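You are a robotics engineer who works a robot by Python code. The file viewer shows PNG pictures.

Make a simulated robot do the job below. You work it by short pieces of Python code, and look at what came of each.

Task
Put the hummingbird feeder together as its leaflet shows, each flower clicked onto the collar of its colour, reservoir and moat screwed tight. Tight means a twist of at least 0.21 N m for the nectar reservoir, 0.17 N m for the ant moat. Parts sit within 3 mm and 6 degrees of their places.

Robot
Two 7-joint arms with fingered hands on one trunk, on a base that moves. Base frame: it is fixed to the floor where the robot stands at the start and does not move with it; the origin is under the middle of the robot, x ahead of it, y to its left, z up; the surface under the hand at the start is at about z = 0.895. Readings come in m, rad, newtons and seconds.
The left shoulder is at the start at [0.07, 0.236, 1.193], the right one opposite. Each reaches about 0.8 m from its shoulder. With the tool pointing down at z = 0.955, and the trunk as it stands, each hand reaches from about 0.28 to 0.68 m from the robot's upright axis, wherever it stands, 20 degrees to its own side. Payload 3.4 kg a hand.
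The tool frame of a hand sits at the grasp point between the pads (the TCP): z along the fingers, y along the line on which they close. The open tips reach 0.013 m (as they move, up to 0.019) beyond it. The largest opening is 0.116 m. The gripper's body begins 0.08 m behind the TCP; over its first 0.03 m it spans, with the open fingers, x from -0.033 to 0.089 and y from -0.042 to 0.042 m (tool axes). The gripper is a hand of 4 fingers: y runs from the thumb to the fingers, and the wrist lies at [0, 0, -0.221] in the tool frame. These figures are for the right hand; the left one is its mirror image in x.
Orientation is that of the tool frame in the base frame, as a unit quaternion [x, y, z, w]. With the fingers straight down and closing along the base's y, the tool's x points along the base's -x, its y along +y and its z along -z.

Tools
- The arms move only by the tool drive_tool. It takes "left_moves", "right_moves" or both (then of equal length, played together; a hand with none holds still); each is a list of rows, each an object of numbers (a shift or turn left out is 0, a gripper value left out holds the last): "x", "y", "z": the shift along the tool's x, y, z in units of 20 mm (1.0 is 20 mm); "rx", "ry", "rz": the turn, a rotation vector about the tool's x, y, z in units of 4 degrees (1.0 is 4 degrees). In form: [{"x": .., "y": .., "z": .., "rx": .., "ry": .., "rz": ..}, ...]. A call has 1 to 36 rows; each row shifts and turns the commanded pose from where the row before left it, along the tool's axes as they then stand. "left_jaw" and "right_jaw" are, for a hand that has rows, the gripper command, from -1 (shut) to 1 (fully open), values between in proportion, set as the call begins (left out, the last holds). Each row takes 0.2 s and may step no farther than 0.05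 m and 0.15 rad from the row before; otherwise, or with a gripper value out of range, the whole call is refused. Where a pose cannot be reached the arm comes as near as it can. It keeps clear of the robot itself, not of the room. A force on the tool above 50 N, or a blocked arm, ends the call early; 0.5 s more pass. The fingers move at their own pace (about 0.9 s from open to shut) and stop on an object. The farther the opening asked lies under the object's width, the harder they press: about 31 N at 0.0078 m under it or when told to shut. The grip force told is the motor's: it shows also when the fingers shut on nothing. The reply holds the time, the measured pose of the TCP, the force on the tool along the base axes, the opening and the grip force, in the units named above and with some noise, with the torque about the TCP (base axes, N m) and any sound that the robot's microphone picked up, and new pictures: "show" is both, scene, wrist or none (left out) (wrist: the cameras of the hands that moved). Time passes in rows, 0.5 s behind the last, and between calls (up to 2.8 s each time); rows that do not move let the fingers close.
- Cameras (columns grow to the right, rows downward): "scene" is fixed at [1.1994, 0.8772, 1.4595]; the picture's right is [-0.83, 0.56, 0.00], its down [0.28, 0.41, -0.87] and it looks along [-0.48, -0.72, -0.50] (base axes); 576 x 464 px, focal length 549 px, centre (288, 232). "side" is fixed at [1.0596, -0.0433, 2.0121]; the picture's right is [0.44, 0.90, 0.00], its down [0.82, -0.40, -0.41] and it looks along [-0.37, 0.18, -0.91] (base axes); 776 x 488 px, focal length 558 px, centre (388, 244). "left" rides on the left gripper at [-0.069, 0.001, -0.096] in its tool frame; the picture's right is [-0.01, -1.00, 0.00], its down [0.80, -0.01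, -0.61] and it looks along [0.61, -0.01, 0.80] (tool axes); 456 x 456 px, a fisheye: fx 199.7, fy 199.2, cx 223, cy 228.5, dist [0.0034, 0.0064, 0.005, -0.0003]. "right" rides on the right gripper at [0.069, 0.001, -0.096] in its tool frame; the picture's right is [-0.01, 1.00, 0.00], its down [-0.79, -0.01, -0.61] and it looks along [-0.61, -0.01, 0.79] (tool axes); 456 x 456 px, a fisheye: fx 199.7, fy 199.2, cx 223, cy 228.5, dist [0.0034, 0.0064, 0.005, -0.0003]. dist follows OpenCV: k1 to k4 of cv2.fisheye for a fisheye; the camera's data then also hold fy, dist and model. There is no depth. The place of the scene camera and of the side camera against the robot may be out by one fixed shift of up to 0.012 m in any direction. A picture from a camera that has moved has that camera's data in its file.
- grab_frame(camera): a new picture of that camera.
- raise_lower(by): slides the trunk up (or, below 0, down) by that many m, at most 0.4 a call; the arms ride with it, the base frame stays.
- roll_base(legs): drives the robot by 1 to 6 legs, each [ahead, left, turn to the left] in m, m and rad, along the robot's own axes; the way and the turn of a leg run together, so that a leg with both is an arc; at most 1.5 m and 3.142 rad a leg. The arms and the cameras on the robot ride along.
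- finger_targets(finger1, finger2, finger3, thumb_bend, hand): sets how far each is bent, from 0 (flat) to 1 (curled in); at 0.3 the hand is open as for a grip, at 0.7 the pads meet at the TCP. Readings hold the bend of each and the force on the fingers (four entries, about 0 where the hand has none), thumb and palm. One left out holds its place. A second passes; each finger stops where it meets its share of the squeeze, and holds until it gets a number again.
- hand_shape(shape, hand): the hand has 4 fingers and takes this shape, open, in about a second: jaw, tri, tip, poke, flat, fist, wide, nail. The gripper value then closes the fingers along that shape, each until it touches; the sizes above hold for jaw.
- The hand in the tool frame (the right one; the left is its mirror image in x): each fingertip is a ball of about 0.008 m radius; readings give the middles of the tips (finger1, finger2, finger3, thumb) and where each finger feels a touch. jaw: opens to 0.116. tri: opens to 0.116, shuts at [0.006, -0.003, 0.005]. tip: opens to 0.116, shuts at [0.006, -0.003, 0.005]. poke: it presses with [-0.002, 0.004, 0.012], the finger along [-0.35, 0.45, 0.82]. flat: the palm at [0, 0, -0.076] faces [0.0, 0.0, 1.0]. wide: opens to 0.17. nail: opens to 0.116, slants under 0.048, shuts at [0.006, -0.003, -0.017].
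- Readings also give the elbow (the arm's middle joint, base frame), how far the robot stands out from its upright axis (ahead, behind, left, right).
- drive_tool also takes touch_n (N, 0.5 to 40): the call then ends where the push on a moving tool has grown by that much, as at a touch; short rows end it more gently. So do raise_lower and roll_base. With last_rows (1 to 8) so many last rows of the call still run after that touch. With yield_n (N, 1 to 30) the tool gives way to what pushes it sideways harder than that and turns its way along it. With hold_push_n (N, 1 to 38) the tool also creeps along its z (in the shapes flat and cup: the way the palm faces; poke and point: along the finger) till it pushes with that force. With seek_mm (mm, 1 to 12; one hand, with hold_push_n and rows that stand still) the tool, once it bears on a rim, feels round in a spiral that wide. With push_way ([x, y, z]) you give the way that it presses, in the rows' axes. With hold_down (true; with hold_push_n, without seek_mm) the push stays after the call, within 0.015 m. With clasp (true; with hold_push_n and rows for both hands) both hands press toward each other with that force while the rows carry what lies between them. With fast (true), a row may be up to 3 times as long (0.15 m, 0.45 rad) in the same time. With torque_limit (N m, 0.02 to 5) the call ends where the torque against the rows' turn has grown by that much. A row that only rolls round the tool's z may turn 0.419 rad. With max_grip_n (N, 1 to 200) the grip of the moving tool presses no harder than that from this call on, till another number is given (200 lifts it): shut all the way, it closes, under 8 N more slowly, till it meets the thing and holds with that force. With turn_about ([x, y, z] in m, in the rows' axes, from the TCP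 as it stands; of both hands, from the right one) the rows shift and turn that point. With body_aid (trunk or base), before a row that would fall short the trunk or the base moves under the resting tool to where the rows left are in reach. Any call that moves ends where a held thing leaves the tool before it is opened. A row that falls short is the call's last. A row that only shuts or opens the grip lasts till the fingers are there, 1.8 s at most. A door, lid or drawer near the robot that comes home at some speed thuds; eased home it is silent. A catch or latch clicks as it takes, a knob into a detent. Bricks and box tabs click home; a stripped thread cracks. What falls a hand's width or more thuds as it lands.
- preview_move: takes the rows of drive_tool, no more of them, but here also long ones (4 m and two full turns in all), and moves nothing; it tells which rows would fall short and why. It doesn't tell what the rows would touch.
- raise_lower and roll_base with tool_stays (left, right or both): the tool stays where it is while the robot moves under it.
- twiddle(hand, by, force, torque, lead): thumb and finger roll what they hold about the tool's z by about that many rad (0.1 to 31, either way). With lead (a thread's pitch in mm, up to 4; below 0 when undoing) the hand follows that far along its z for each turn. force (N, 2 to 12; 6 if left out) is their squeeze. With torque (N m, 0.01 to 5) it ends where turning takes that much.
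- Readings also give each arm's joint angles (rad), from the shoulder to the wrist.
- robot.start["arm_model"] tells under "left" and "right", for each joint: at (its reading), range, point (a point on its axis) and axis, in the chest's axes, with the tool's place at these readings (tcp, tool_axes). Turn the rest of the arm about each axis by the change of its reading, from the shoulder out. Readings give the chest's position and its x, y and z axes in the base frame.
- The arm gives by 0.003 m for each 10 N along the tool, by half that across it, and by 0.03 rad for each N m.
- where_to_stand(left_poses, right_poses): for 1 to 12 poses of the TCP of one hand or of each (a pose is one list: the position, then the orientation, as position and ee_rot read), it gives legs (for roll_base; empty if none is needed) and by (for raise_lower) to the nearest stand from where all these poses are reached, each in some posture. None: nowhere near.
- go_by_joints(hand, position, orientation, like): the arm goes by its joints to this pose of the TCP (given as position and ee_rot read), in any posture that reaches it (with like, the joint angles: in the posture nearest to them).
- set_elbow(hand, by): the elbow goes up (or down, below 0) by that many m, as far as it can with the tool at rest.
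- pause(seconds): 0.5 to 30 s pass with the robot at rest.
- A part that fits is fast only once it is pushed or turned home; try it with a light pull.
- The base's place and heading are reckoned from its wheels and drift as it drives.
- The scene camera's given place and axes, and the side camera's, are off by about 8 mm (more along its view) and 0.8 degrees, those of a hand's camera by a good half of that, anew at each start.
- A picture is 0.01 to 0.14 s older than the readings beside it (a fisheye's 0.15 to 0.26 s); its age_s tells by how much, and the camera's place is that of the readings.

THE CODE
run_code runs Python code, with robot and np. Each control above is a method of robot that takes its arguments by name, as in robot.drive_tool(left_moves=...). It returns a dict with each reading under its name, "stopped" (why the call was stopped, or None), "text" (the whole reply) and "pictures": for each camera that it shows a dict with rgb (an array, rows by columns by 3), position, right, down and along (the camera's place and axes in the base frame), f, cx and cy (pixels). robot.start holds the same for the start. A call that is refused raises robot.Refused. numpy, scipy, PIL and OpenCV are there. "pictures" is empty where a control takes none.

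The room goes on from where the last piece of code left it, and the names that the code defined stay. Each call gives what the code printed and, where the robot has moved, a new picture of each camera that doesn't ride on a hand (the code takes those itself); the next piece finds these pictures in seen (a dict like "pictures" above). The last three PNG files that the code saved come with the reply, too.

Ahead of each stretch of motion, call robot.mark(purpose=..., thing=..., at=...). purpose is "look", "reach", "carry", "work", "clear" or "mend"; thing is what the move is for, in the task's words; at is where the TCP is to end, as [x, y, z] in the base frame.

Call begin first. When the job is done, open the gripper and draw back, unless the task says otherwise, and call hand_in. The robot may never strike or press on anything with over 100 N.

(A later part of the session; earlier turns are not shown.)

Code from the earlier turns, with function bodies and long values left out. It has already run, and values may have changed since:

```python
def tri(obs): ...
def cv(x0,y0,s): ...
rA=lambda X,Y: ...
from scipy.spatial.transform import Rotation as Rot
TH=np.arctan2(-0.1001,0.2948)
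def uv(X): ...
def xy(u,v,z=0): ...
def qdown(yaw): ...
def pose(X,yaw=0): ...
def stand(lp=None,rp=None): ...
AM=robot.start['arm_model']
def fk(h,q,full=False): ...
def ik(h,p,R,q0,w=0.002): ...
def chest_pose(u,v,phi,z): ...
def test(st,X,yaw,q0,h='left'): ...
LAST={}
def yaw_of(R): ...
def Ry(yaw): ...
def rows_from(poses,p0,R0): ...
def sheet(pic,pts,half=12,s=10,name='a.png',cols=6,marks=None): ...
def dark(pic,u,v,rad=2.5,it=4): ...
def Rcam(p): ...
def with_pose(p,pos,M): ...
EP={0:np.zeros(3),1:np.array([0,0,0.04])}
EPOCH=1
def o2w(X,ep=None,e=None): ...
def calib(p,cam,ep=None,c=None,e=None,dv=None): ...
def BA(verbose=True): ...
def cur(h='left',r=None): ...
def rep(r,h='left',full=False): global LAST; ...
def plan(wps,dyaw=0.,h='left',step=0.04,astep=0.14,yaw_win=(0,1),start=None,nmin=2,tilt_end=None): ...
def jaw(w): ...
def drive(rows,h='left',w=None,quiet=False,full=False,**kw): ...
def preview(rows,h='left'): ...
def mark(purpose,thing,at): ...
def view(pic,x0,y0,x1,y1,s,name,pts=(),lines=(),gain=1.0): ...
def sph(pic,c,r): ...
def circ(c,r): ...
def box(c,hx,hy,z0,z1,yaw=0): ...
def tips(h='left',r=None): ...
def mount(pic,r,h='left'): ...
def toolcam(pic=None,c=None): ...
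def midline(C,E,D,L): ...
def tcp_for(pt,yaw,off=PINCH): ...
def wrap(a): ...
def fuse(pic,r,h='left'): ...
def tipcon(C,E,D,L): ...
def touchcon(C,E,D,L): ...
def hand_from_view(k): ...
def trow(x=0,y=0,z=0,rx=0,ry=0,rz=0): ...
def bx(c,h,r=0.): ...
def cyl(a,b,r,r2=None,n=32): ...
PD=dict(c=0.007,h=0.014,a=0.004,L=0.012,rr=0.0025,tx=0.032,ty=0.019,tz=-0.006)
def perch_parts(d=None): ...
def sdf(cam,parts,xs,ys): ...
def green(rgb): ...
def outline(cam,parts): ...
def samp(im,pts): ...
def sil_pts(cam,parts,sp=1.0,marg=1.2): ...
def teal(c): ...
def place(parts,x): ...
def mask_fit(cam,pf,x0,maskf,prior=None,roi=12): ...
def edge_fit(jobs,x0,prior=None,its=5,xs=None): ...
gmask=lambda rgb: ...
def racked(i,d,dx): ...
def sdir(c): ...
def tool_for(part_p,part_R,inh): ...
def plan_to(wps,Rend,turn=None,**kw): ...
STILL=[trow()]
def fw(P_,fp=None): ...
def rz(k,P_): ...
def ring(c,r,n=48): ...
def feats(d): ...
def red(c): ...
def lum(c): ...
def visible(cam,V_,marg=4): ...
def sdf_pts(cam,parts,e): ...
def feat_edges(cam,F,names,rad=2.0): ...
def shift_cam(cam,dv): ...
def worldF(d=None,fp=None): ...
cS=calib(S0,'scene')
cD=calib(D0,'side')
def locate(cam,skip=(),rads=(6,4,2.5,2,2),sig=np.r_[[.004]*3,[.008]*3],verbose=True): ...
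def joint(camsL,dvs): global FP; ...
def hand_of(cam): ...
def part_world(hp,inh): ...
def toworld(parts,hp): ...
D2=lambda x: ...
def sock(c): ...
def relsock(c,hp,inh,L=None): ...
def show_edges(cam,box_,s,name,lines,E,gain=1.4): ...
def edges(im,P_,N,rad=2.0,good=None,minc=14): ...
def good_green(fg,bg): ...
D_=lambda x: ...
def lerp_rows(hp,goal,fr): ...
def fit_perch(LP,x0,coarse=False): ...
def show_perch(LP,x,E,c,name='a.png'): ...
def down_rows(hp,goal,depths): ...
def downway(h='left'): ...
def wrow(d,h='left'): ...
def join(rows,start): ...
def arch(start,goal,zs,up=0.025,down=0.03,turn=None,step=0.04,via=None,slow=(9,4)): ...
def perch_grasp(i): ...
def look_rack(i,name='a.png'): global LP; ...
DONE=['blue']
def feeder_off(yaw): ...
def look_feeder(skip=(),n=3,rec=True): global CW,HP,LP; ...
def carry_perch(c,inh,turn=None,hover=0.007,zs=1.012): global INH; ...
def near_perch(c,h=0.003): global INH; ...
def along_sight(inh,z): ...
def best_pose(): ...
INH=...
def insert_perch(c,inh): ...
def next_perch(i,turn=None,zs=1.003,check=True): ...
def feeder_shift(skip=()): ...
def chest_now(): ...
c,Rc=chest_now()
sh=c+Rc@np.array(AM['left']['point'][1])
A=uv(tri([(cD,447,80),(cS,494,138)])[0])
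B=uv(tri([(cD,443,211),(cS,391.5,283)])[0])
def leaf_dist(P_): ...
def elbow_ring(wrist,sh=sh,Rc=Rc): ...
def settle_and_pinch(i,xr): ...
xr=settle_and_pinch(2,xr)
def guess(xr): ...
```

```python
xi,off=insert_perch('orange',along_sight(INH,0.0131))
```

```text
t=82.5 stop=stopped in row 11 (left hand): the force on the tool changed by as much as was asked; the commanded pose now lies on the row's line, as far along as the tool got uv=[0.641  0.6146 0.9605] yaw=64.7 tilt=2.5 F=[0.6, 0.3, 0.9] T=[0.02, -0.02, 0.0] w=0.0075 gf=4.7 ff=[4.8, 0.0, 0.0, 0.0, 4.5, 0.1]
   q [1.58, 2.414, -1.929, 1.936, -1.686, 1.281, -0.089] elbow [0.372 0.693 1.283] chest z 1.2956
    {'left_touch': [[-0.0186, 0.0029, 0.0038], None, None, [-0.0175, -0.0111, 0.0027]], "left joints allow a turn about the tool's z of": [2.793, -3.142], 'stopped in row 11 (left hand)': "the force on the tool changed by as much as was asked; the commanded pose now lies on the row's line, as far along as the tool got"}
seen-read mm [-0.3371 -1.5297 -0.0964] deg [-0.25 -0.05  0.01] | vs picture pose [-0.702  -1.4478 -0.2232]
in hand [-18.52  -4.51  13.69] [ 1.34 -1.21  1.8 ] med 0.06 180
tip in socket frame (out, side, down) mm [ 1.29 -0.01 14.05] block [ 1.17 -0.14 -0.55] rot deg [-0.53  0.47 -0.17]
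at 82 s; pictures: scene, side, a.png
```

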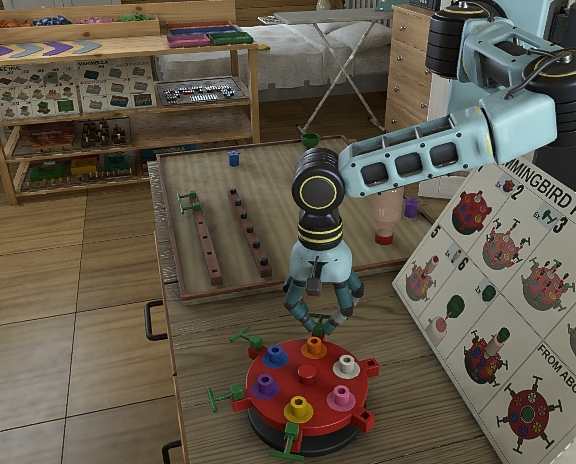

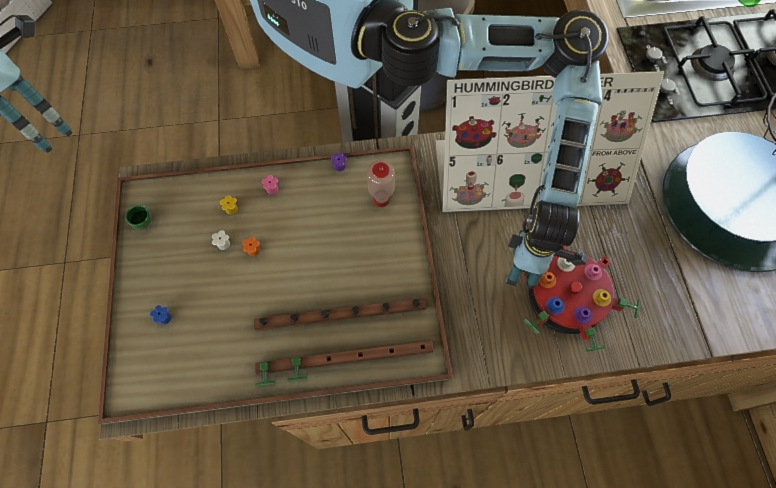

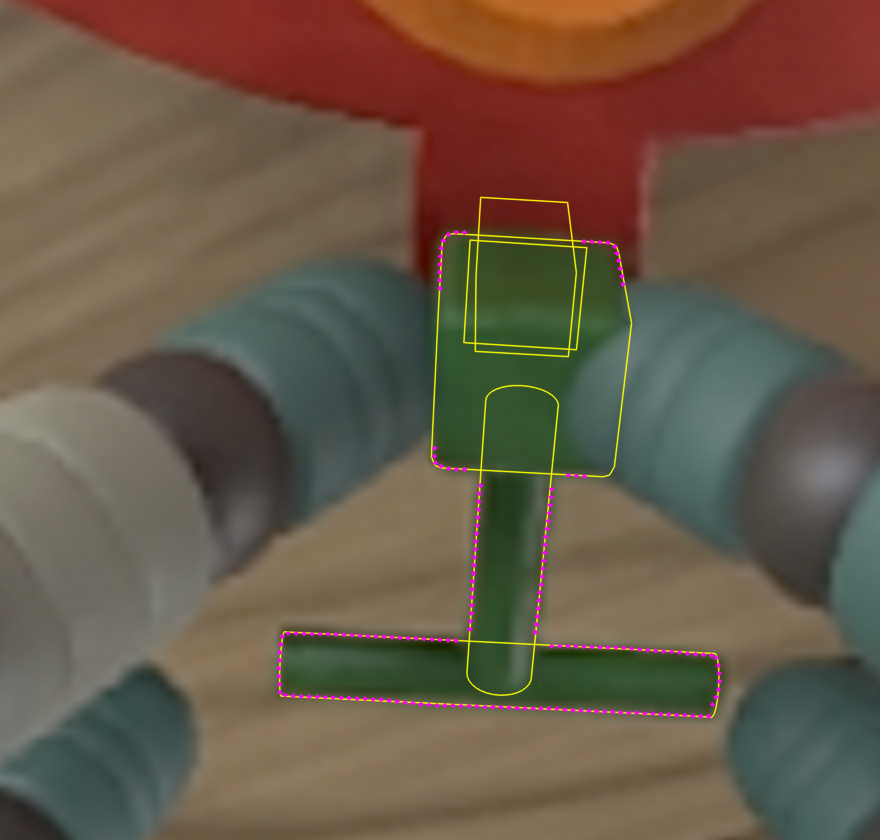

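```python
DONE.append('orange')
def long_drive(rows,w=None,**kw):
    while len(rows)>36:
        drive(rows[:len(rows)-30],w=w); rows=rows[len(rows)-30:]; w=None
    return drive(rows,w=w,**kw)
def next_perch(i,turn=None,zs=1.003):
    st=best_pose(); g=perch_grasp(i); hv=(g[0]+[0,0,0.012],g[1])
    rows=STILL*2+arch(st,hv,zs,up=0.025,down=0.018,turn=turn)+STILL*2; print(len(rows),'rows')
    if len(rows)<=36: assert 'every row is in reach' in preview(rows)['text']
    mark('reach','perch',g[0]); long_drive(rows,w=0.046)
    return look_rack(i)
def down_and_pinch(i,xr,zt=0.0150):
    d=(xr[:3]-[-0.019,0.0003,zt])*1000
    drive([trow(d[0]*.7,d[1]*.7,d[2]*.45),trow(d[0]*.3,d[1]*.3,d[2]*.4),trow(0,0,d[2]*.15)]+STILL)
    r=robot.finger_targets(finger1=0.683,thumb_bend=0.683,hand='left'); rep(r); print(r['left_fingertips'],r['left_bend'])
    return look_rack(i)
xr=next_perch(1)
```

```text
26 rows
26 rows: every row is in reach
left fingertips at the last pose, as now bent (base frame): [[0.765, -0.133, 0.946], [0.793, -0.167, 0.946], [0.815, -0.108, 0.947], [0.774, -0.112, 0.948]]
t=87.9 stop=None uv=[0.7878 0.1465 0.9518] yaw=179.8 tilt=0.2 F=[-0.9, 0.1, 0.2] T=[0.02, -0.02, 0.0] w=0.0456 gf=0.0 ff=[0.1, 0.0, 0.0, 0.0, 0.0, 0.0]
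   q [1.497, 0.805, -1.871, 1.084, -1.45, 1.234, 2.648] elbow [0.624 0.386 1.273] chest z 1.2962
    {'left_mean force': [0.11, 0.09, 0.25], 'right_mean force': [-0.16, -0.03, -0.16], "left joints allow a turn about the tool's z of": [5.585, -0.349]}
expected [-19.3   0.1  27. ] seen [-21.07   0.24  25.04] [-0.7 -1.4 -0. ] 0.057
at 88 s; pictures: scene, side, a.png
```

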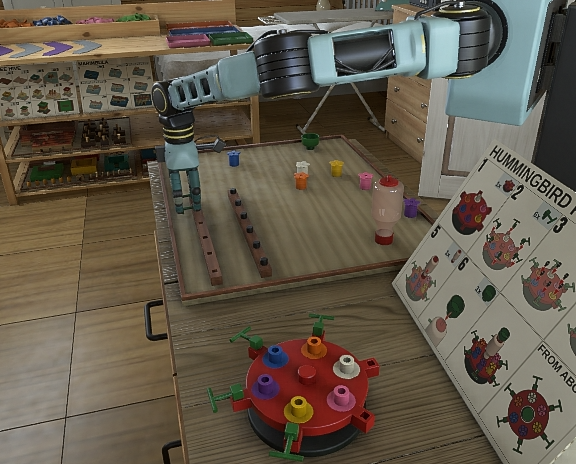

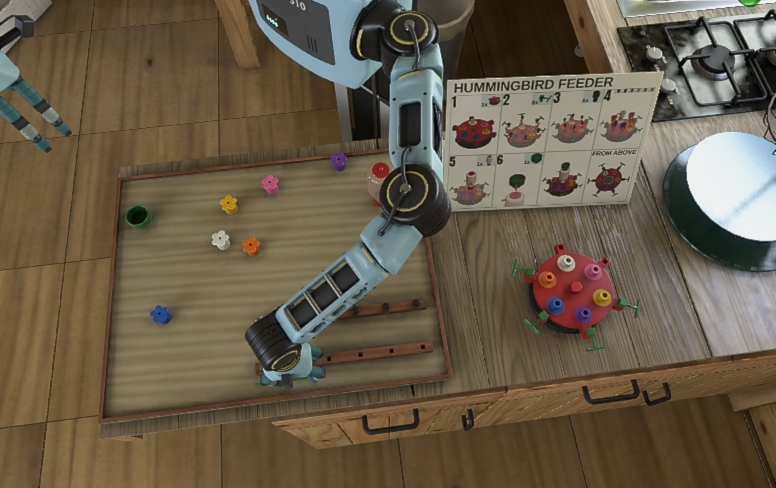

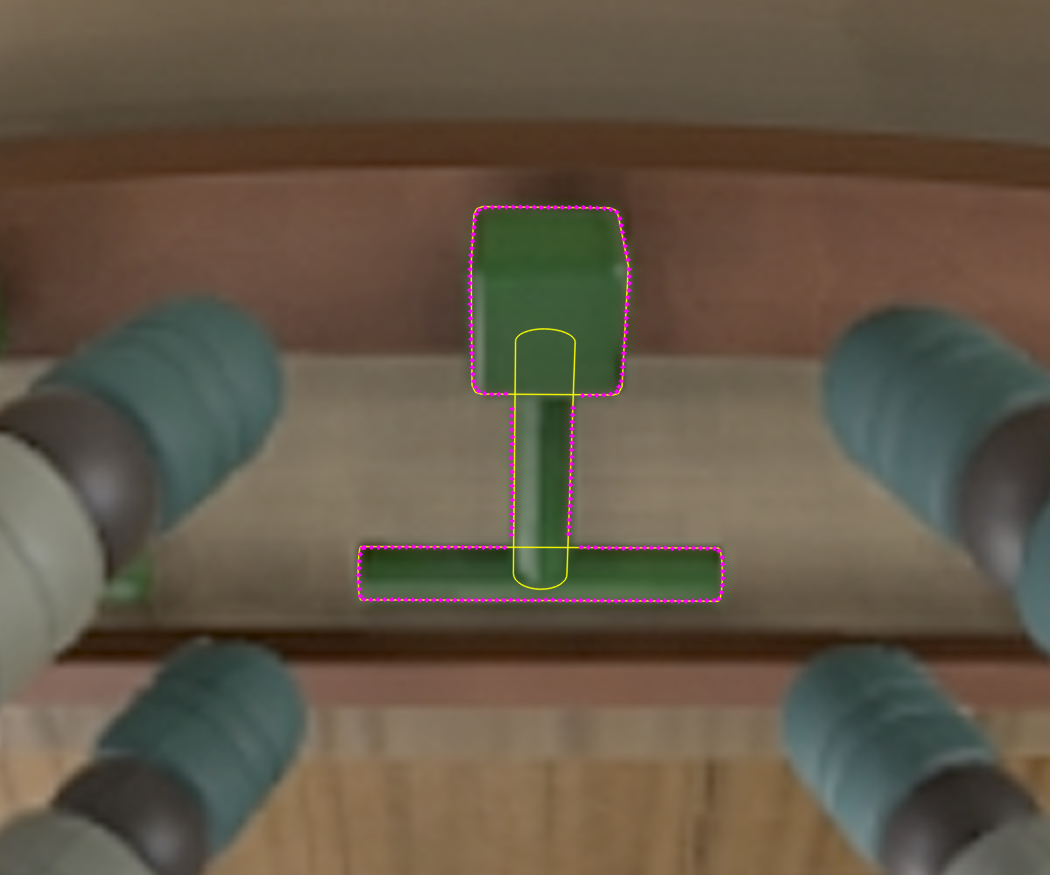

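```python
xr=down_and_pinch(1,xr,zt=0.0147)
```

```text
t=88.9 stop=None uv=[0.7861 0.1445 0.9414] yaw=179.8 tilt=0.1 F=[-0.4, 0.0, -0.5] T=[0.02, -0.01, 0.01] w=0.0456 gf=0.2 ff=[0.0, 0.1, 0.1, 0.0, 0.0, 0.1]
   q [1.477, 0.798, -1.873, 1.077, -1.454, 1.213, 2.651] elbow [0.621 0.386 1.268] chest z 1.2962
    {"left joints allow a turn about the tool's z of": [5.585, -0.349]}
t=90.7 stop=None uv=[0.7863 0.1442 0.9414] yaw=179.9 tilt=0.1 F=[-0.5, -1.0, 0.8] T=[-0.07, 0.01, 0.06] w=0.0099 gf=8.3 ff=[9.7, 0.0, 0.0, 0.0, 8.2, 0.0]
   q [1.477, 0.799, -1.873, 1.079, -1.454, 1.211, 2.651] elbow [0.626 0.388 1.268] chest z 1.2962
    {'left_mean force': [-0.14, -0.29, 0.03], 'left_touch': [[-0.0191, 0.007, 0.0051], None, None, [-0.0193, -0.0073, 0.0038]], 'right_mean force': [-0.1, 0.06, -0.01]}
[[-0.0191, 0.0117, 0.0052], [0.0191, 0.0321, 0.0054], [0.0187, -0.0321, 0.0046], [-0.0197, -0.014, 0.0046]] [0.67, 0.54, 0.54, 0.66]
expected [-16.9  -1.7  16.3] seen [-19.01  -0.68  13.53] [ 1.2  1.2 -1.2] 0.054
at 91 s; pictures: scene, side, a.png
```

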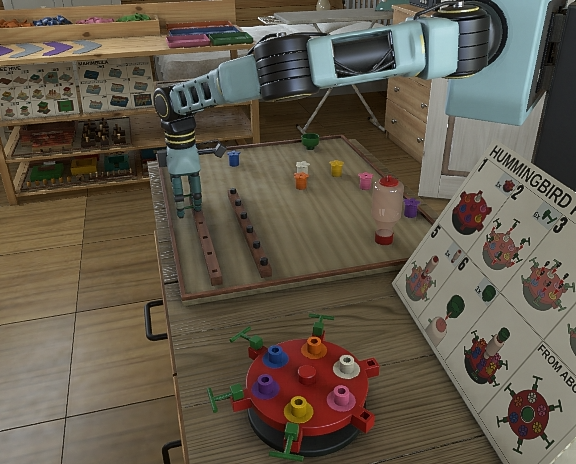

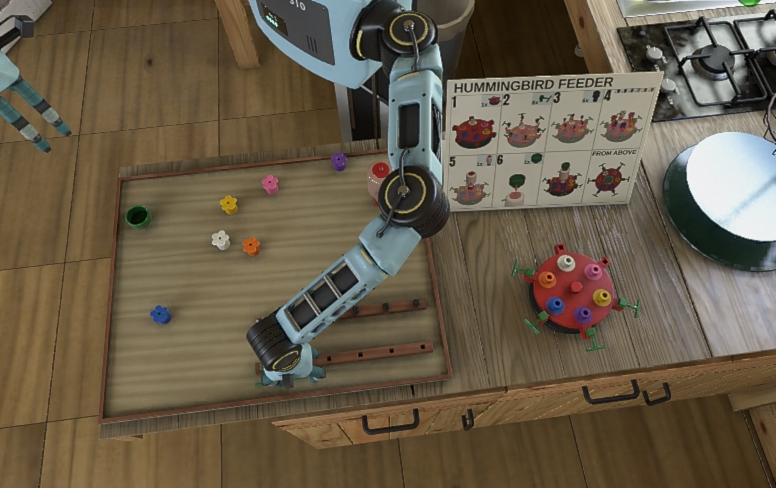

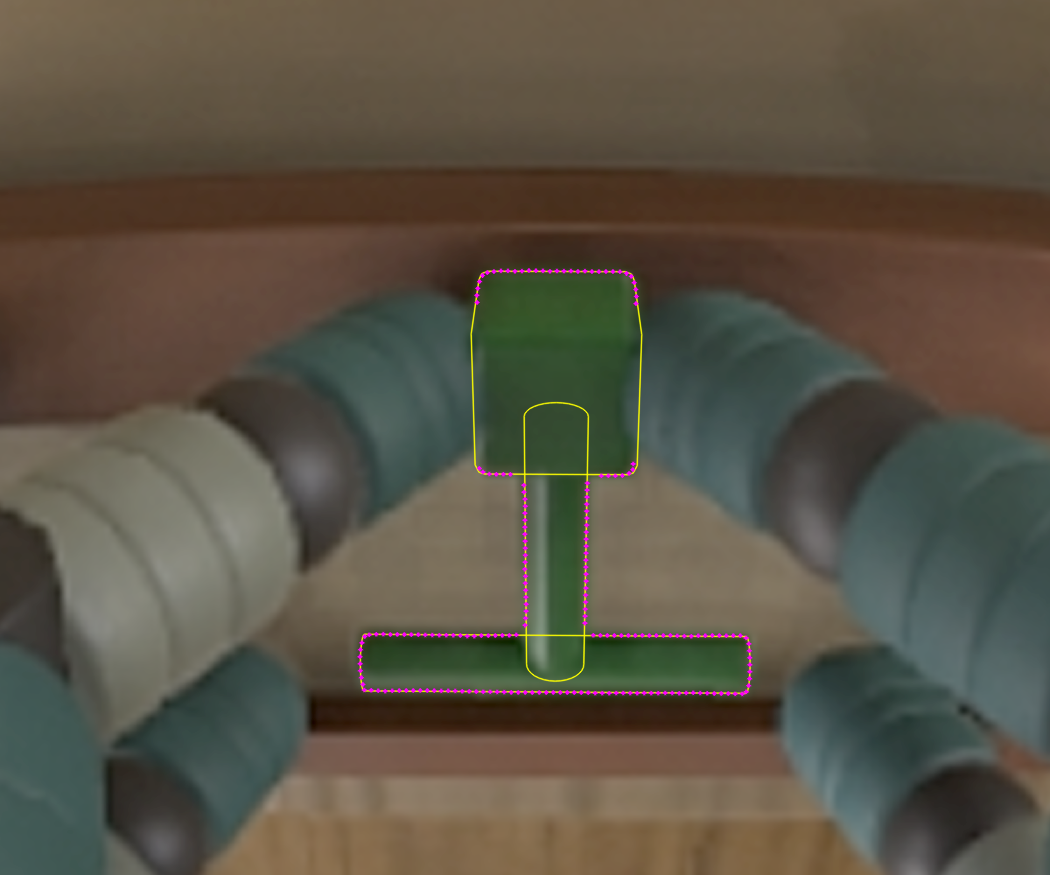

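```python
def carry_perch(c,inh,turn=None,hover=0.007,zs=1.012):
    global INH
    sp,sR=sock(c); g=tool_for(sp+[0,0,PD['L']+hover],sR,inh); g=(g[0]-feeder_off(yaw_of(g[1])),g[1])
    st=best_pose(); rows=arch(st,g,zs,up=0.035,down=0.025,turn=turn)+STILL*2; print(len(rows),'rows')
    # check the reach with the rows merged two by two
    ps=[join(rows[:k],st) for k in list(range(2,len(rows),2))+[len(rows)]]
    assert 'every row is in reach' in preview(rows_from(ps,*st))['text']
    mark('carry','perch',g[0]); long_drive(rows)
    look_feeder(skip=['sock_'+k for k in DONE+[c]]); INH,E=fit_perch(LP,inh,coarse=True); relsock(c,HP,INH); show_perch(LP,INH,E,c)
carry_perch('pink',np.r_[-0.0187,-0.001,0.0138,np.radians([3.5,1,-0.8])],turn=-237,hover=0.005,zs=1.02)
```

```text
42 rows
21 rows: every row is in reach
left fingertips at the last pose, as now bent (base frame): [[0.886, 0.527, 0.975], [0.897, 0.568, 0.976], [0.835, 0.555, 0.972], [0.861, 0.521, 0.974]]
t=93.9 stop=None uv=[0.7511 0.299  1.0165] yaw=122.5 tilt=0.8 F=[-0.2, 0.5, 0.3] T=[0.0, 0.0, -0.02] w=0.0098 gf=9.0 ff=[8.9, 0.1, 0.0, 0.1, 9.0, 0.1]
   q [1.658, 1.447, -1.836, 1.752, -1.609, 1.393, 1.689] elbow [0.591 0.556 1.294] chest z 1.2962
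    {'left_touch': [[-0.0195, 0.0069, 0.0051], None, None, [-0.0192, -0.0078, 0.0052]], "left joints allow a turn about the tool's z of": [4.712, -1.222]}
t=100.6 stop=None uv=[0.6346 0.8097 0.9778] yaw=-58.0 tilt=3.7 F=[0.5, 0.7, -0.3] T=[-0.02, 0.0, 0.02] w=0.0098 gf=8.8 ff=[8.7, 0.0, 0.1, 0.0, 8.7, 0.0]
   q [1.669, 2.506, -1.847, 1.379, -1.613, 1.276, -2.882] elbow [0.347 0.69  1.27 ] chest z 1.2972
    {'left_mean force': [-0.14, -0.04, -0.21], 'left_touch': [[-0.0186, 0.0067, 0.0046], None, None, [-0.02, -0.0063, 0.005]], 'right_mean force': [-0.12, 0.03, 0.17], "left joints allow a turn about the tool's z of": [0.0, -5.934]}
seen-read mm [ 0.3698 -1.901   0.2996] deg [ 0.19  0.12 -0.  ] | vs picture pose [-0.9584 -1.3881 -0.0159]
in hand [-19.67  -0.86  13.81] [ 2.65 -0.91 -2.98] med 0.08 191
tip in socket frame (out, side, down) mm [ 1.69  3.43 -4.53] block [  2.07   3.19 -19.12] rot deg [-0.91 -1.5  -2.23]
at 101 s; pictures: scene, side, a.png
```

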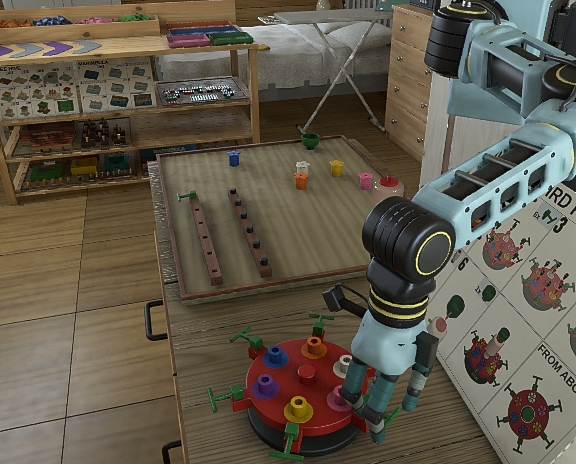

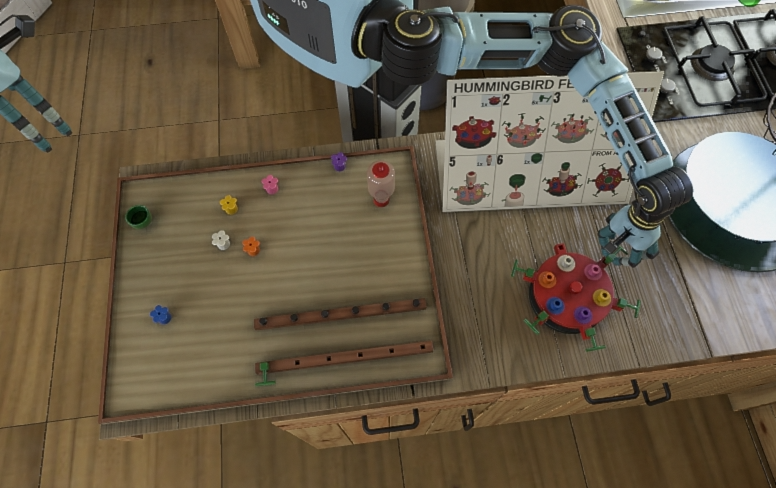

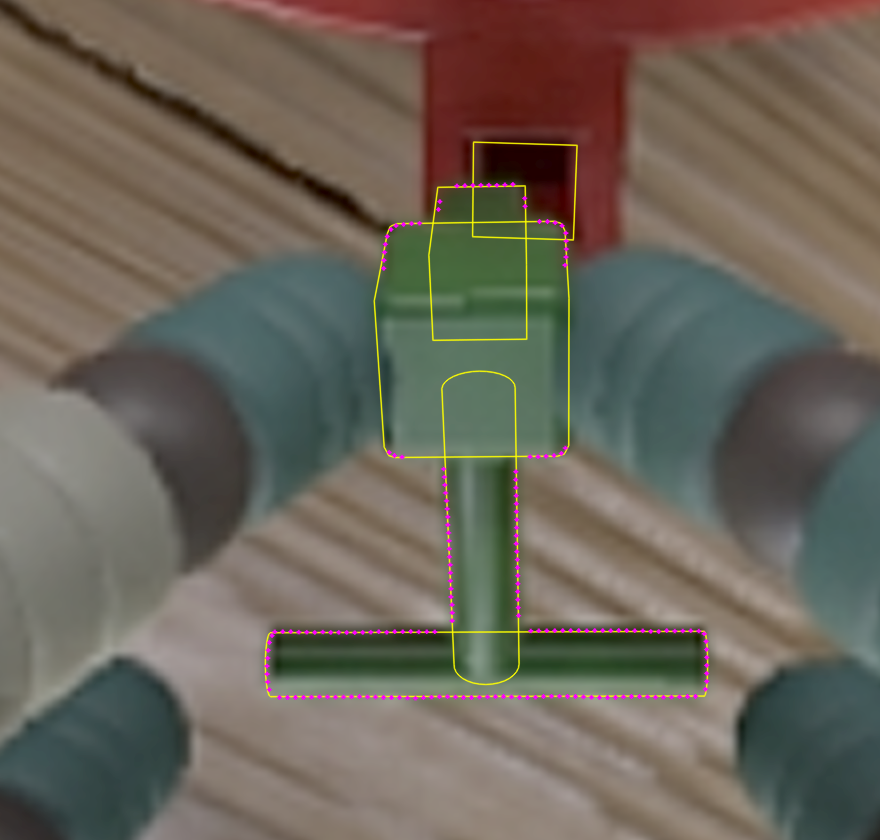

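```python
def tip_off(c,inh=None):
    inh=INH if inh is None else inh
    sp,sR=sock(c); pp,pR=part_world(HP,inh); return sR.inv().apply(pp+pR.apply([0,0,PD['L']])-sp)*1000,np.degrees((sR.inv()*pR).as_rotvec())
near_perch('pink',h=0.0028)
t_,a_=tip_off('pink')
if np.abs(t_[:2]).max()<1.9 and np.abs(a_).max()<1.5:
    xi,off=insert_perch('pink',INH)
```

```text
t=101.6 stop=None uv=[0.6353 0.8042 0.9778] yaw=-60.5 tilt=2.6 F=[0.2, 0.4, -0.7] T=[0.01, 0.03, -0.01] w=0.0098 gf=8.8 ff=[8.7, 0.1, 0.0, 0.0, 8.7, 0.0]
   q [1.655, 2.496, -1.854, 1.395, -1.616, 1.288, -2.899] elbow [0.351 0.69  1.274] chest z 1.2972
    {'left_mean force': [-0.16, -0.12, 0.22], 'left_touch': [[-0.0188, 0.0074, 0.0042], None, None, [-0.0192, -0.0075, 0.0054]], 'right_mean force': [-0.28, 0.07, 0.29], "left joints allow a turn about the tool's z of": [0.0, -5.934]}
seen-read mm [ 0.2141 -2.4884 -0.9529] deg [0.08 0.1  0.02] | vs picture pose [ 0.8465 -2.4875 -1.0131]
in hand [-19.64  -0.8   13.89] [ 3.06 -0.91 -3.27] med 0.083 193
tip in socket frame (out, side, down) mm [-1.61 -2.2  -2.55] block [ -1.52  -2.05 -17.15] rot deg [ 0.6  -0.35 -0.03]
at 102 s; pictures: scene, side, a.png
```

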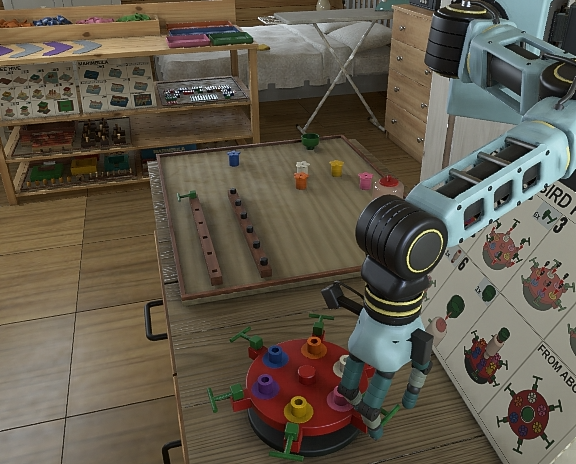

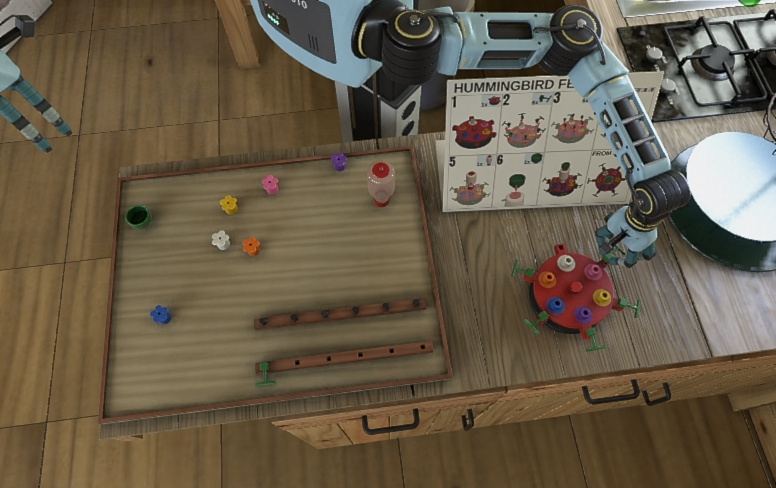

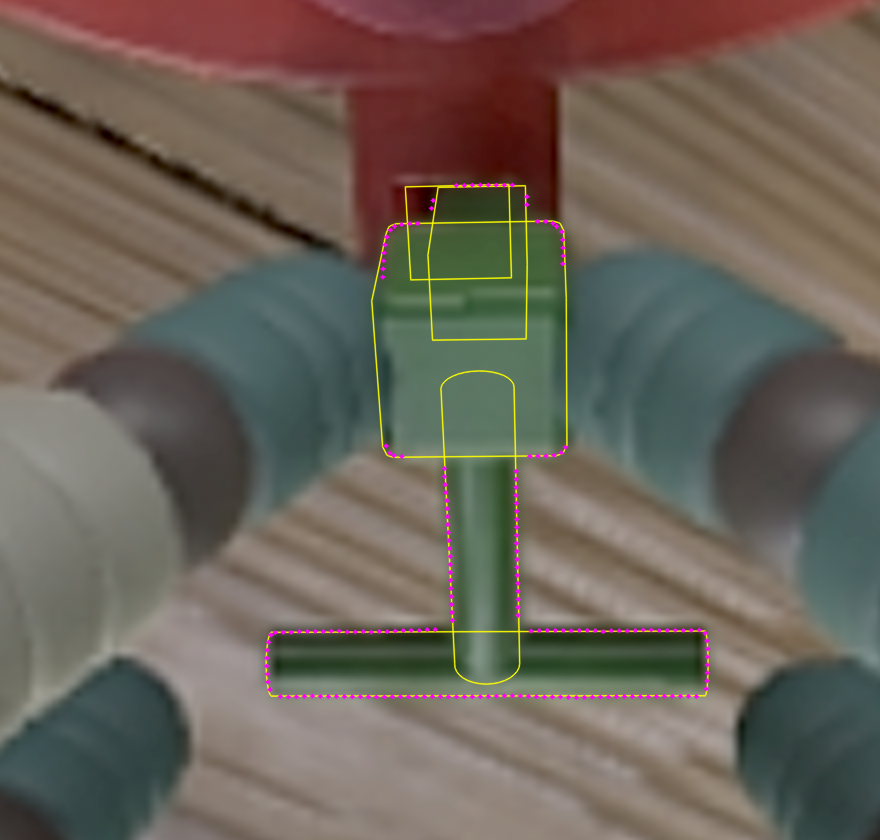

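```python
r=robot.pause(seconds=0.6); rep(r)
look_feeder(skip=['sock_'+k for k in DONE+['pink']]); INH,E=fit_perch(LP,INH); relsock('pink',HP,INH); show_perch(LP,INH,E,'pink')
F=worldF(); view(CW,100,0,360,200,6,'b.png',lines=[l for n in F for l in outline(CW,F[n])],gain=1.3);
```

```text
t=102.2 stop=None uv=[0.6354 0.8041 0.9778] yaw=-60.5 tilt=2.6 F=[-0.4, 0.0, -0.4] T=[-0.01, -0.02, 0.0] w=0.0098 gf=8.6 ff=[8.7, 0.1, 0.0, 0.0, 8.6, 0.1]
   q [1.655, 2.496, -1.854, 1.393, -1.614, 1.288, -2.899] elbow [0.349 0.688 1.272] chest z 1.2972
    {'left_mean force': [0.02, 0.27, 0.22], 'left_touch': [[-0.0182, 0.0066, 0.0055], None, None, [-0.0188, -0.0069, 0.0046]], 'right_mean force': [-0.33, 0.33, -0.03]}
seen-read mm [ 0.1381 -2.5345 -0.9738] deg [0.09 0.15 0.03] | vs picture pose [ 0.7428 -2.5788 -1.0225]
in hand [-19.66  -0.77  13.8 ] [ 3.07 -0.98 -3.34] med 0.099 192
tip in socket frame (out, side, down) mm [-1.71 -2.26 -2.61] block [ -1.61  -2.09 -17.21] rot deg [ 0.66 -0.39 -0.13]
at 102 s; pictures: scene, side, a.png, b.png
```

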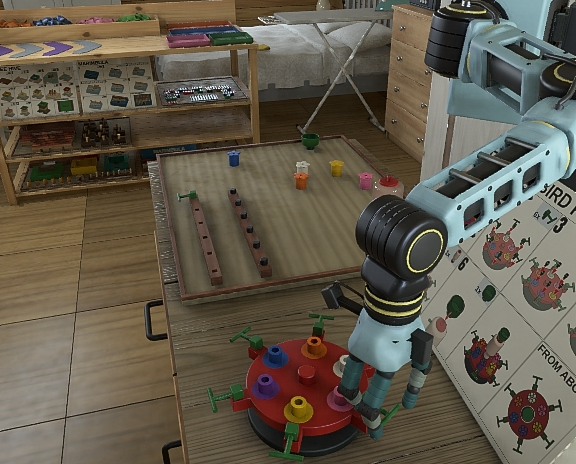

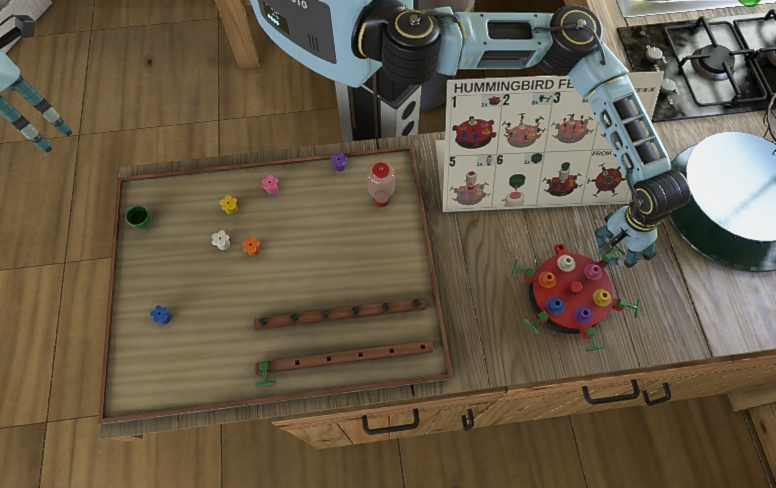

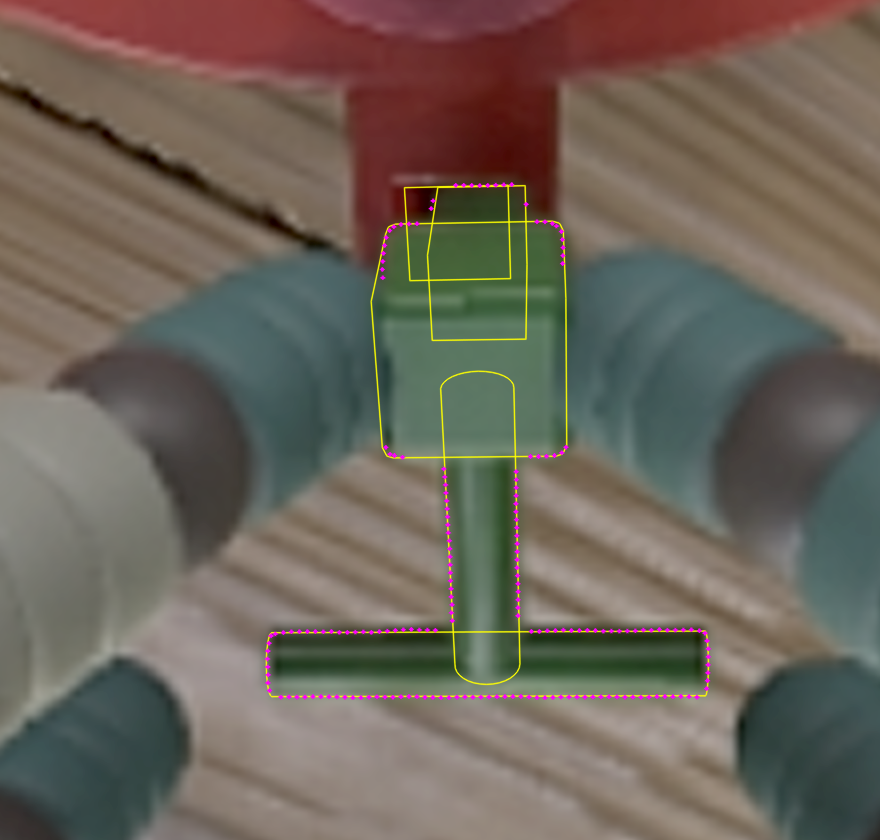

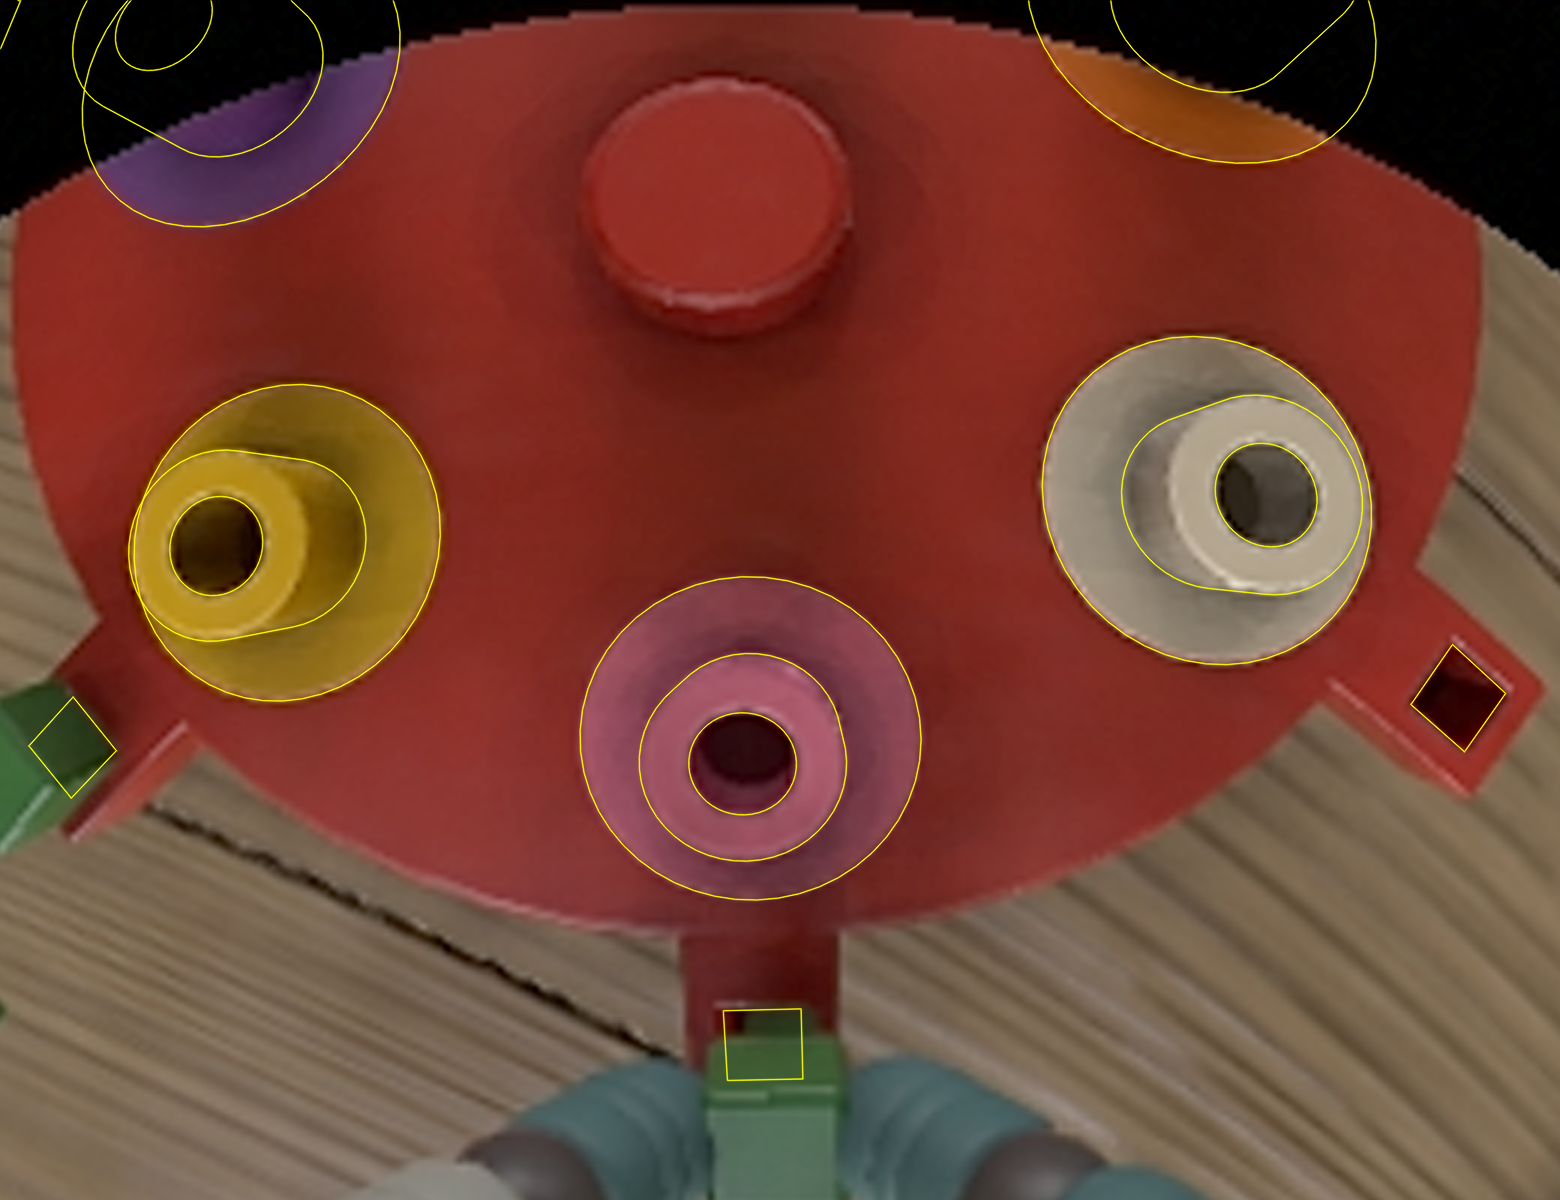

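```python
def nudge_perch(c,gain=0.7,dz=0.5):
    global INH
    t_,a_=tip_off(c); sp,sR=sock(c); d=sR.apply([-gain*t_[0],-gain*t_[1],dz])
    drive([wrow(d/2),wrow(d/2)]+STILL*2)
    look_feeder(skip=['sock_'+k for k in DONE+[c]]); INH,E=fit_perch(LP,INH); relsock(c,HP,INH); show_perch(LP,INH,E,c)
nudge_perch('pink')
t_,a_=tip_off('pink')
if np.abs(t_[:2]).max()<1.1 and np.abs(a_).max()<1.5:
    xi,off=insert_perch('pink',INH)
```

```text
t=103.1 stop=None uv=[0.6369 0.807  0.976 ] yaw=-60.5 tilt=2.6 F=[-0.1, -0.6, 0.6] T=[0.03, -0.04, -0.02] w=0.0098 gf=8.3 ff=[8.6, 0.1, 0.0, 0.1, 8.6, 0.0]
   q [1.658, 2.489, -1.859, 1.379, -1.613, 1.286, -2.906] elbow [0.351 0.689 1.274] chest z 1.2972
    {'left_mean force': [0.03, 0.02, -0.36], 'left_touch': [[-0.0192, 0.0071, 0.0045], None, None, [-0.0185, -0.0068, 0.0053]], 'right_mean force': [-0.04, -0.13, -0.41], "left joints allow a turn about the tool's z of": [0.0, -5.934]}
seen-read mm [-0.2911 -2.9449  0.06  ] deg [0.06 0.12 0.04] | vs picture pose [ 0.4043 -2.1908  0.5836]
in hand [-19.54  -0.75  14.05] [ 3.31 -0.83 -3.42] med 0.096 185
tip in socket frame (out, side, down) mm [-0.67 -0.54 -1.03] block [ -0.61  -0.31 -15.62] rot deg [ 0.9  -0.25 -0.23]
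t=105.5 stop=None uv=[0.6355 0.8078 0.9627] yaw=-60.5 tilt=3.6 F=[0.8, -1.0, 1.0] T=[-0.04, -0.02, 0.01] w=0.0097 gf=9.2 ff=[9.5, 0.0, 0.0, 0.0, 8.7, 0.0]
   q [1.602, 2.482, -1.904, 1.391, -1.569, 1.199, -2.894] elbow [0.351 0.689 1.274] chest z 1.2932
    {'left_touch': [[-0.0185, 0.0072, 0.0044], None, None, [-0.0196, -0.0067, 0.0051]], "left joints allow a turn about the tool's z of": [0.0, -5.934]}
seen-read mm [ 0.8453 -3.1036 -0.2897] deg [0.17 0.1  0.01] | vs picture pose [ 1.8025 -2.9959 -0.5269]
in hand [-19.57  -0.77  14.91] [ 1.69 -2.89 -3.09] med 0.058 168
tip in socket frame (out, side, down) mm [ 0.3   0.71 12.85] block [ 0.8   0.27 -1.74] rot deg [-1.74 -1.97  0.21]
at 106 s; pictures: scene, side, a.png
```

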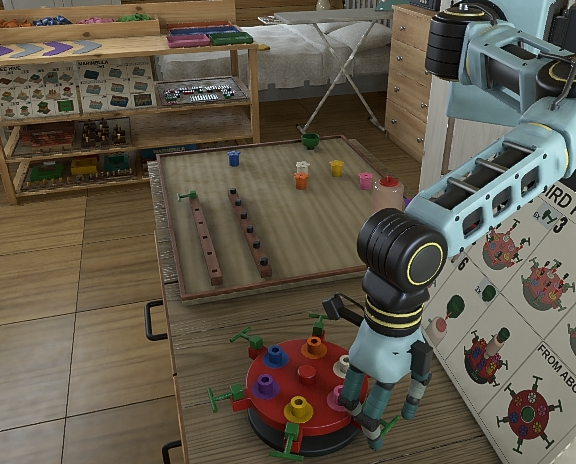

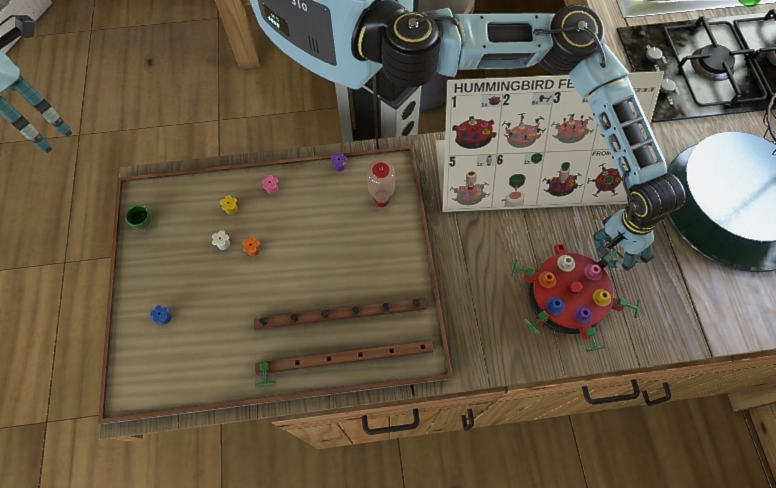

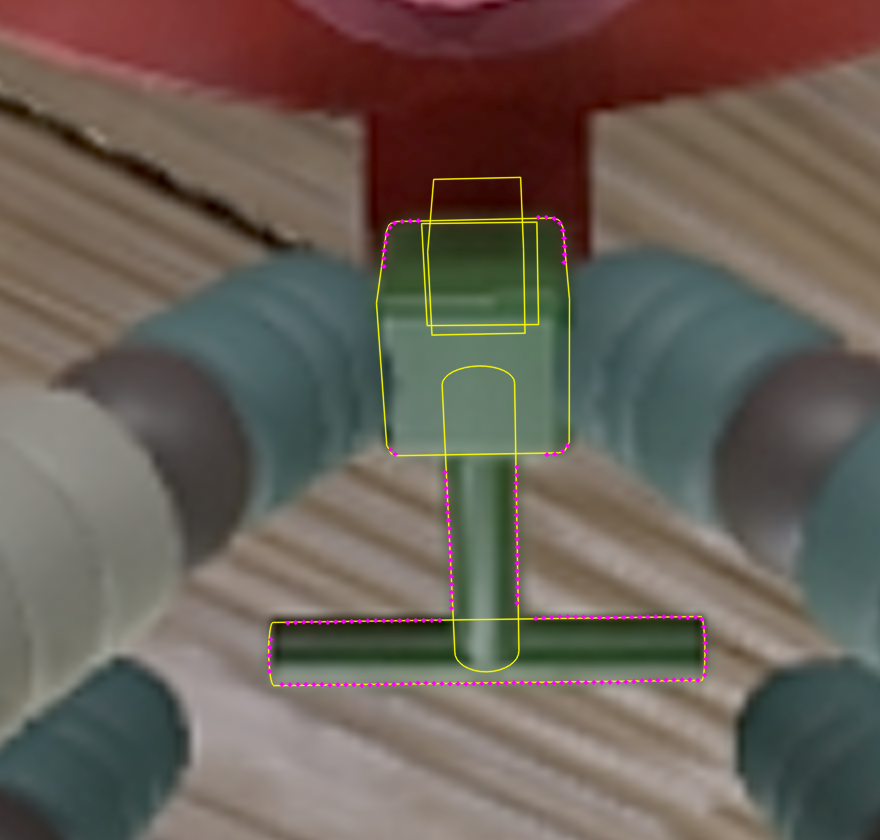

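```python
DONE.append('pink')
def check(rows,st):
    ps=[join(rows[:k],st) for k in list(range(2,len(rows),2))+[len(rows)]]
    t=robot.preview_move(left_moves=rows_from(ps,*st))['text']
    assert 'every row is in reach' in t,t
st=best_pose(); g=perch_grasp(0); hv=(g[0]+[0,0,0.012],g[1])
rows=STILL*2+arch(st,hv,1.01,up=0.03,down=0.018,turn=240)+STILL*2; print(len(rows))
check(rows+[trow(z=13)],st)
mark('reach','perch',g[0]); long_drive(rows,w=0.046)
xr=look_rack(0)
```

```text
43
t=108.7 stop=None uv=[0.669  0.656  1.0063] yaw=-10.4 tilt=2.8 F=[0.7, -0.9, -0.6] T=[0.01, 0.0, 0.02] w=0.0454 gf=0.0 ff=[0.0, 0.0, 0.0, 0.0, 0.1, 0.1]
   q [1.499, 2.438, -1.763, 1.869, -1.634, 1.299, -1.499] elbow [0.364 0.691 1.305] chest z 1.2942
    {"left joints allow a turn about the tool's z of": [1.396, -4.538]}
t=115.6 stop=None uv=[0.7879 0.0833 0.9505] yaw=180.1 tilt=0.2 F=[0.1, 0.0, -0.4] T=[0.01, 0.06, -0.03] w=0.0454 gf=0.1 ff=[0.0, 0.0, 0.1, 0.0, 0.0, 0.0]
   q [1.41, 0.552, -1.735, 0.757, -1.487, 1.297, 2.59] elbow [0.605 0.323 1.252] chest z 1.2975
    {'left_mean force': [-0.2, -0.25, -0.3], 'right_mean force': [-0.03, -0.21, 0.07], "left joints allow a turn about the tool's z of": [5.585, -0.349]}
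expected [-18.6  -0.7  25.5] seen [-19.7   -0.16  24.72] [-0.2 -3.4 -0.2] 0.047
at 116 s; pictures: scene, side, a.png
```

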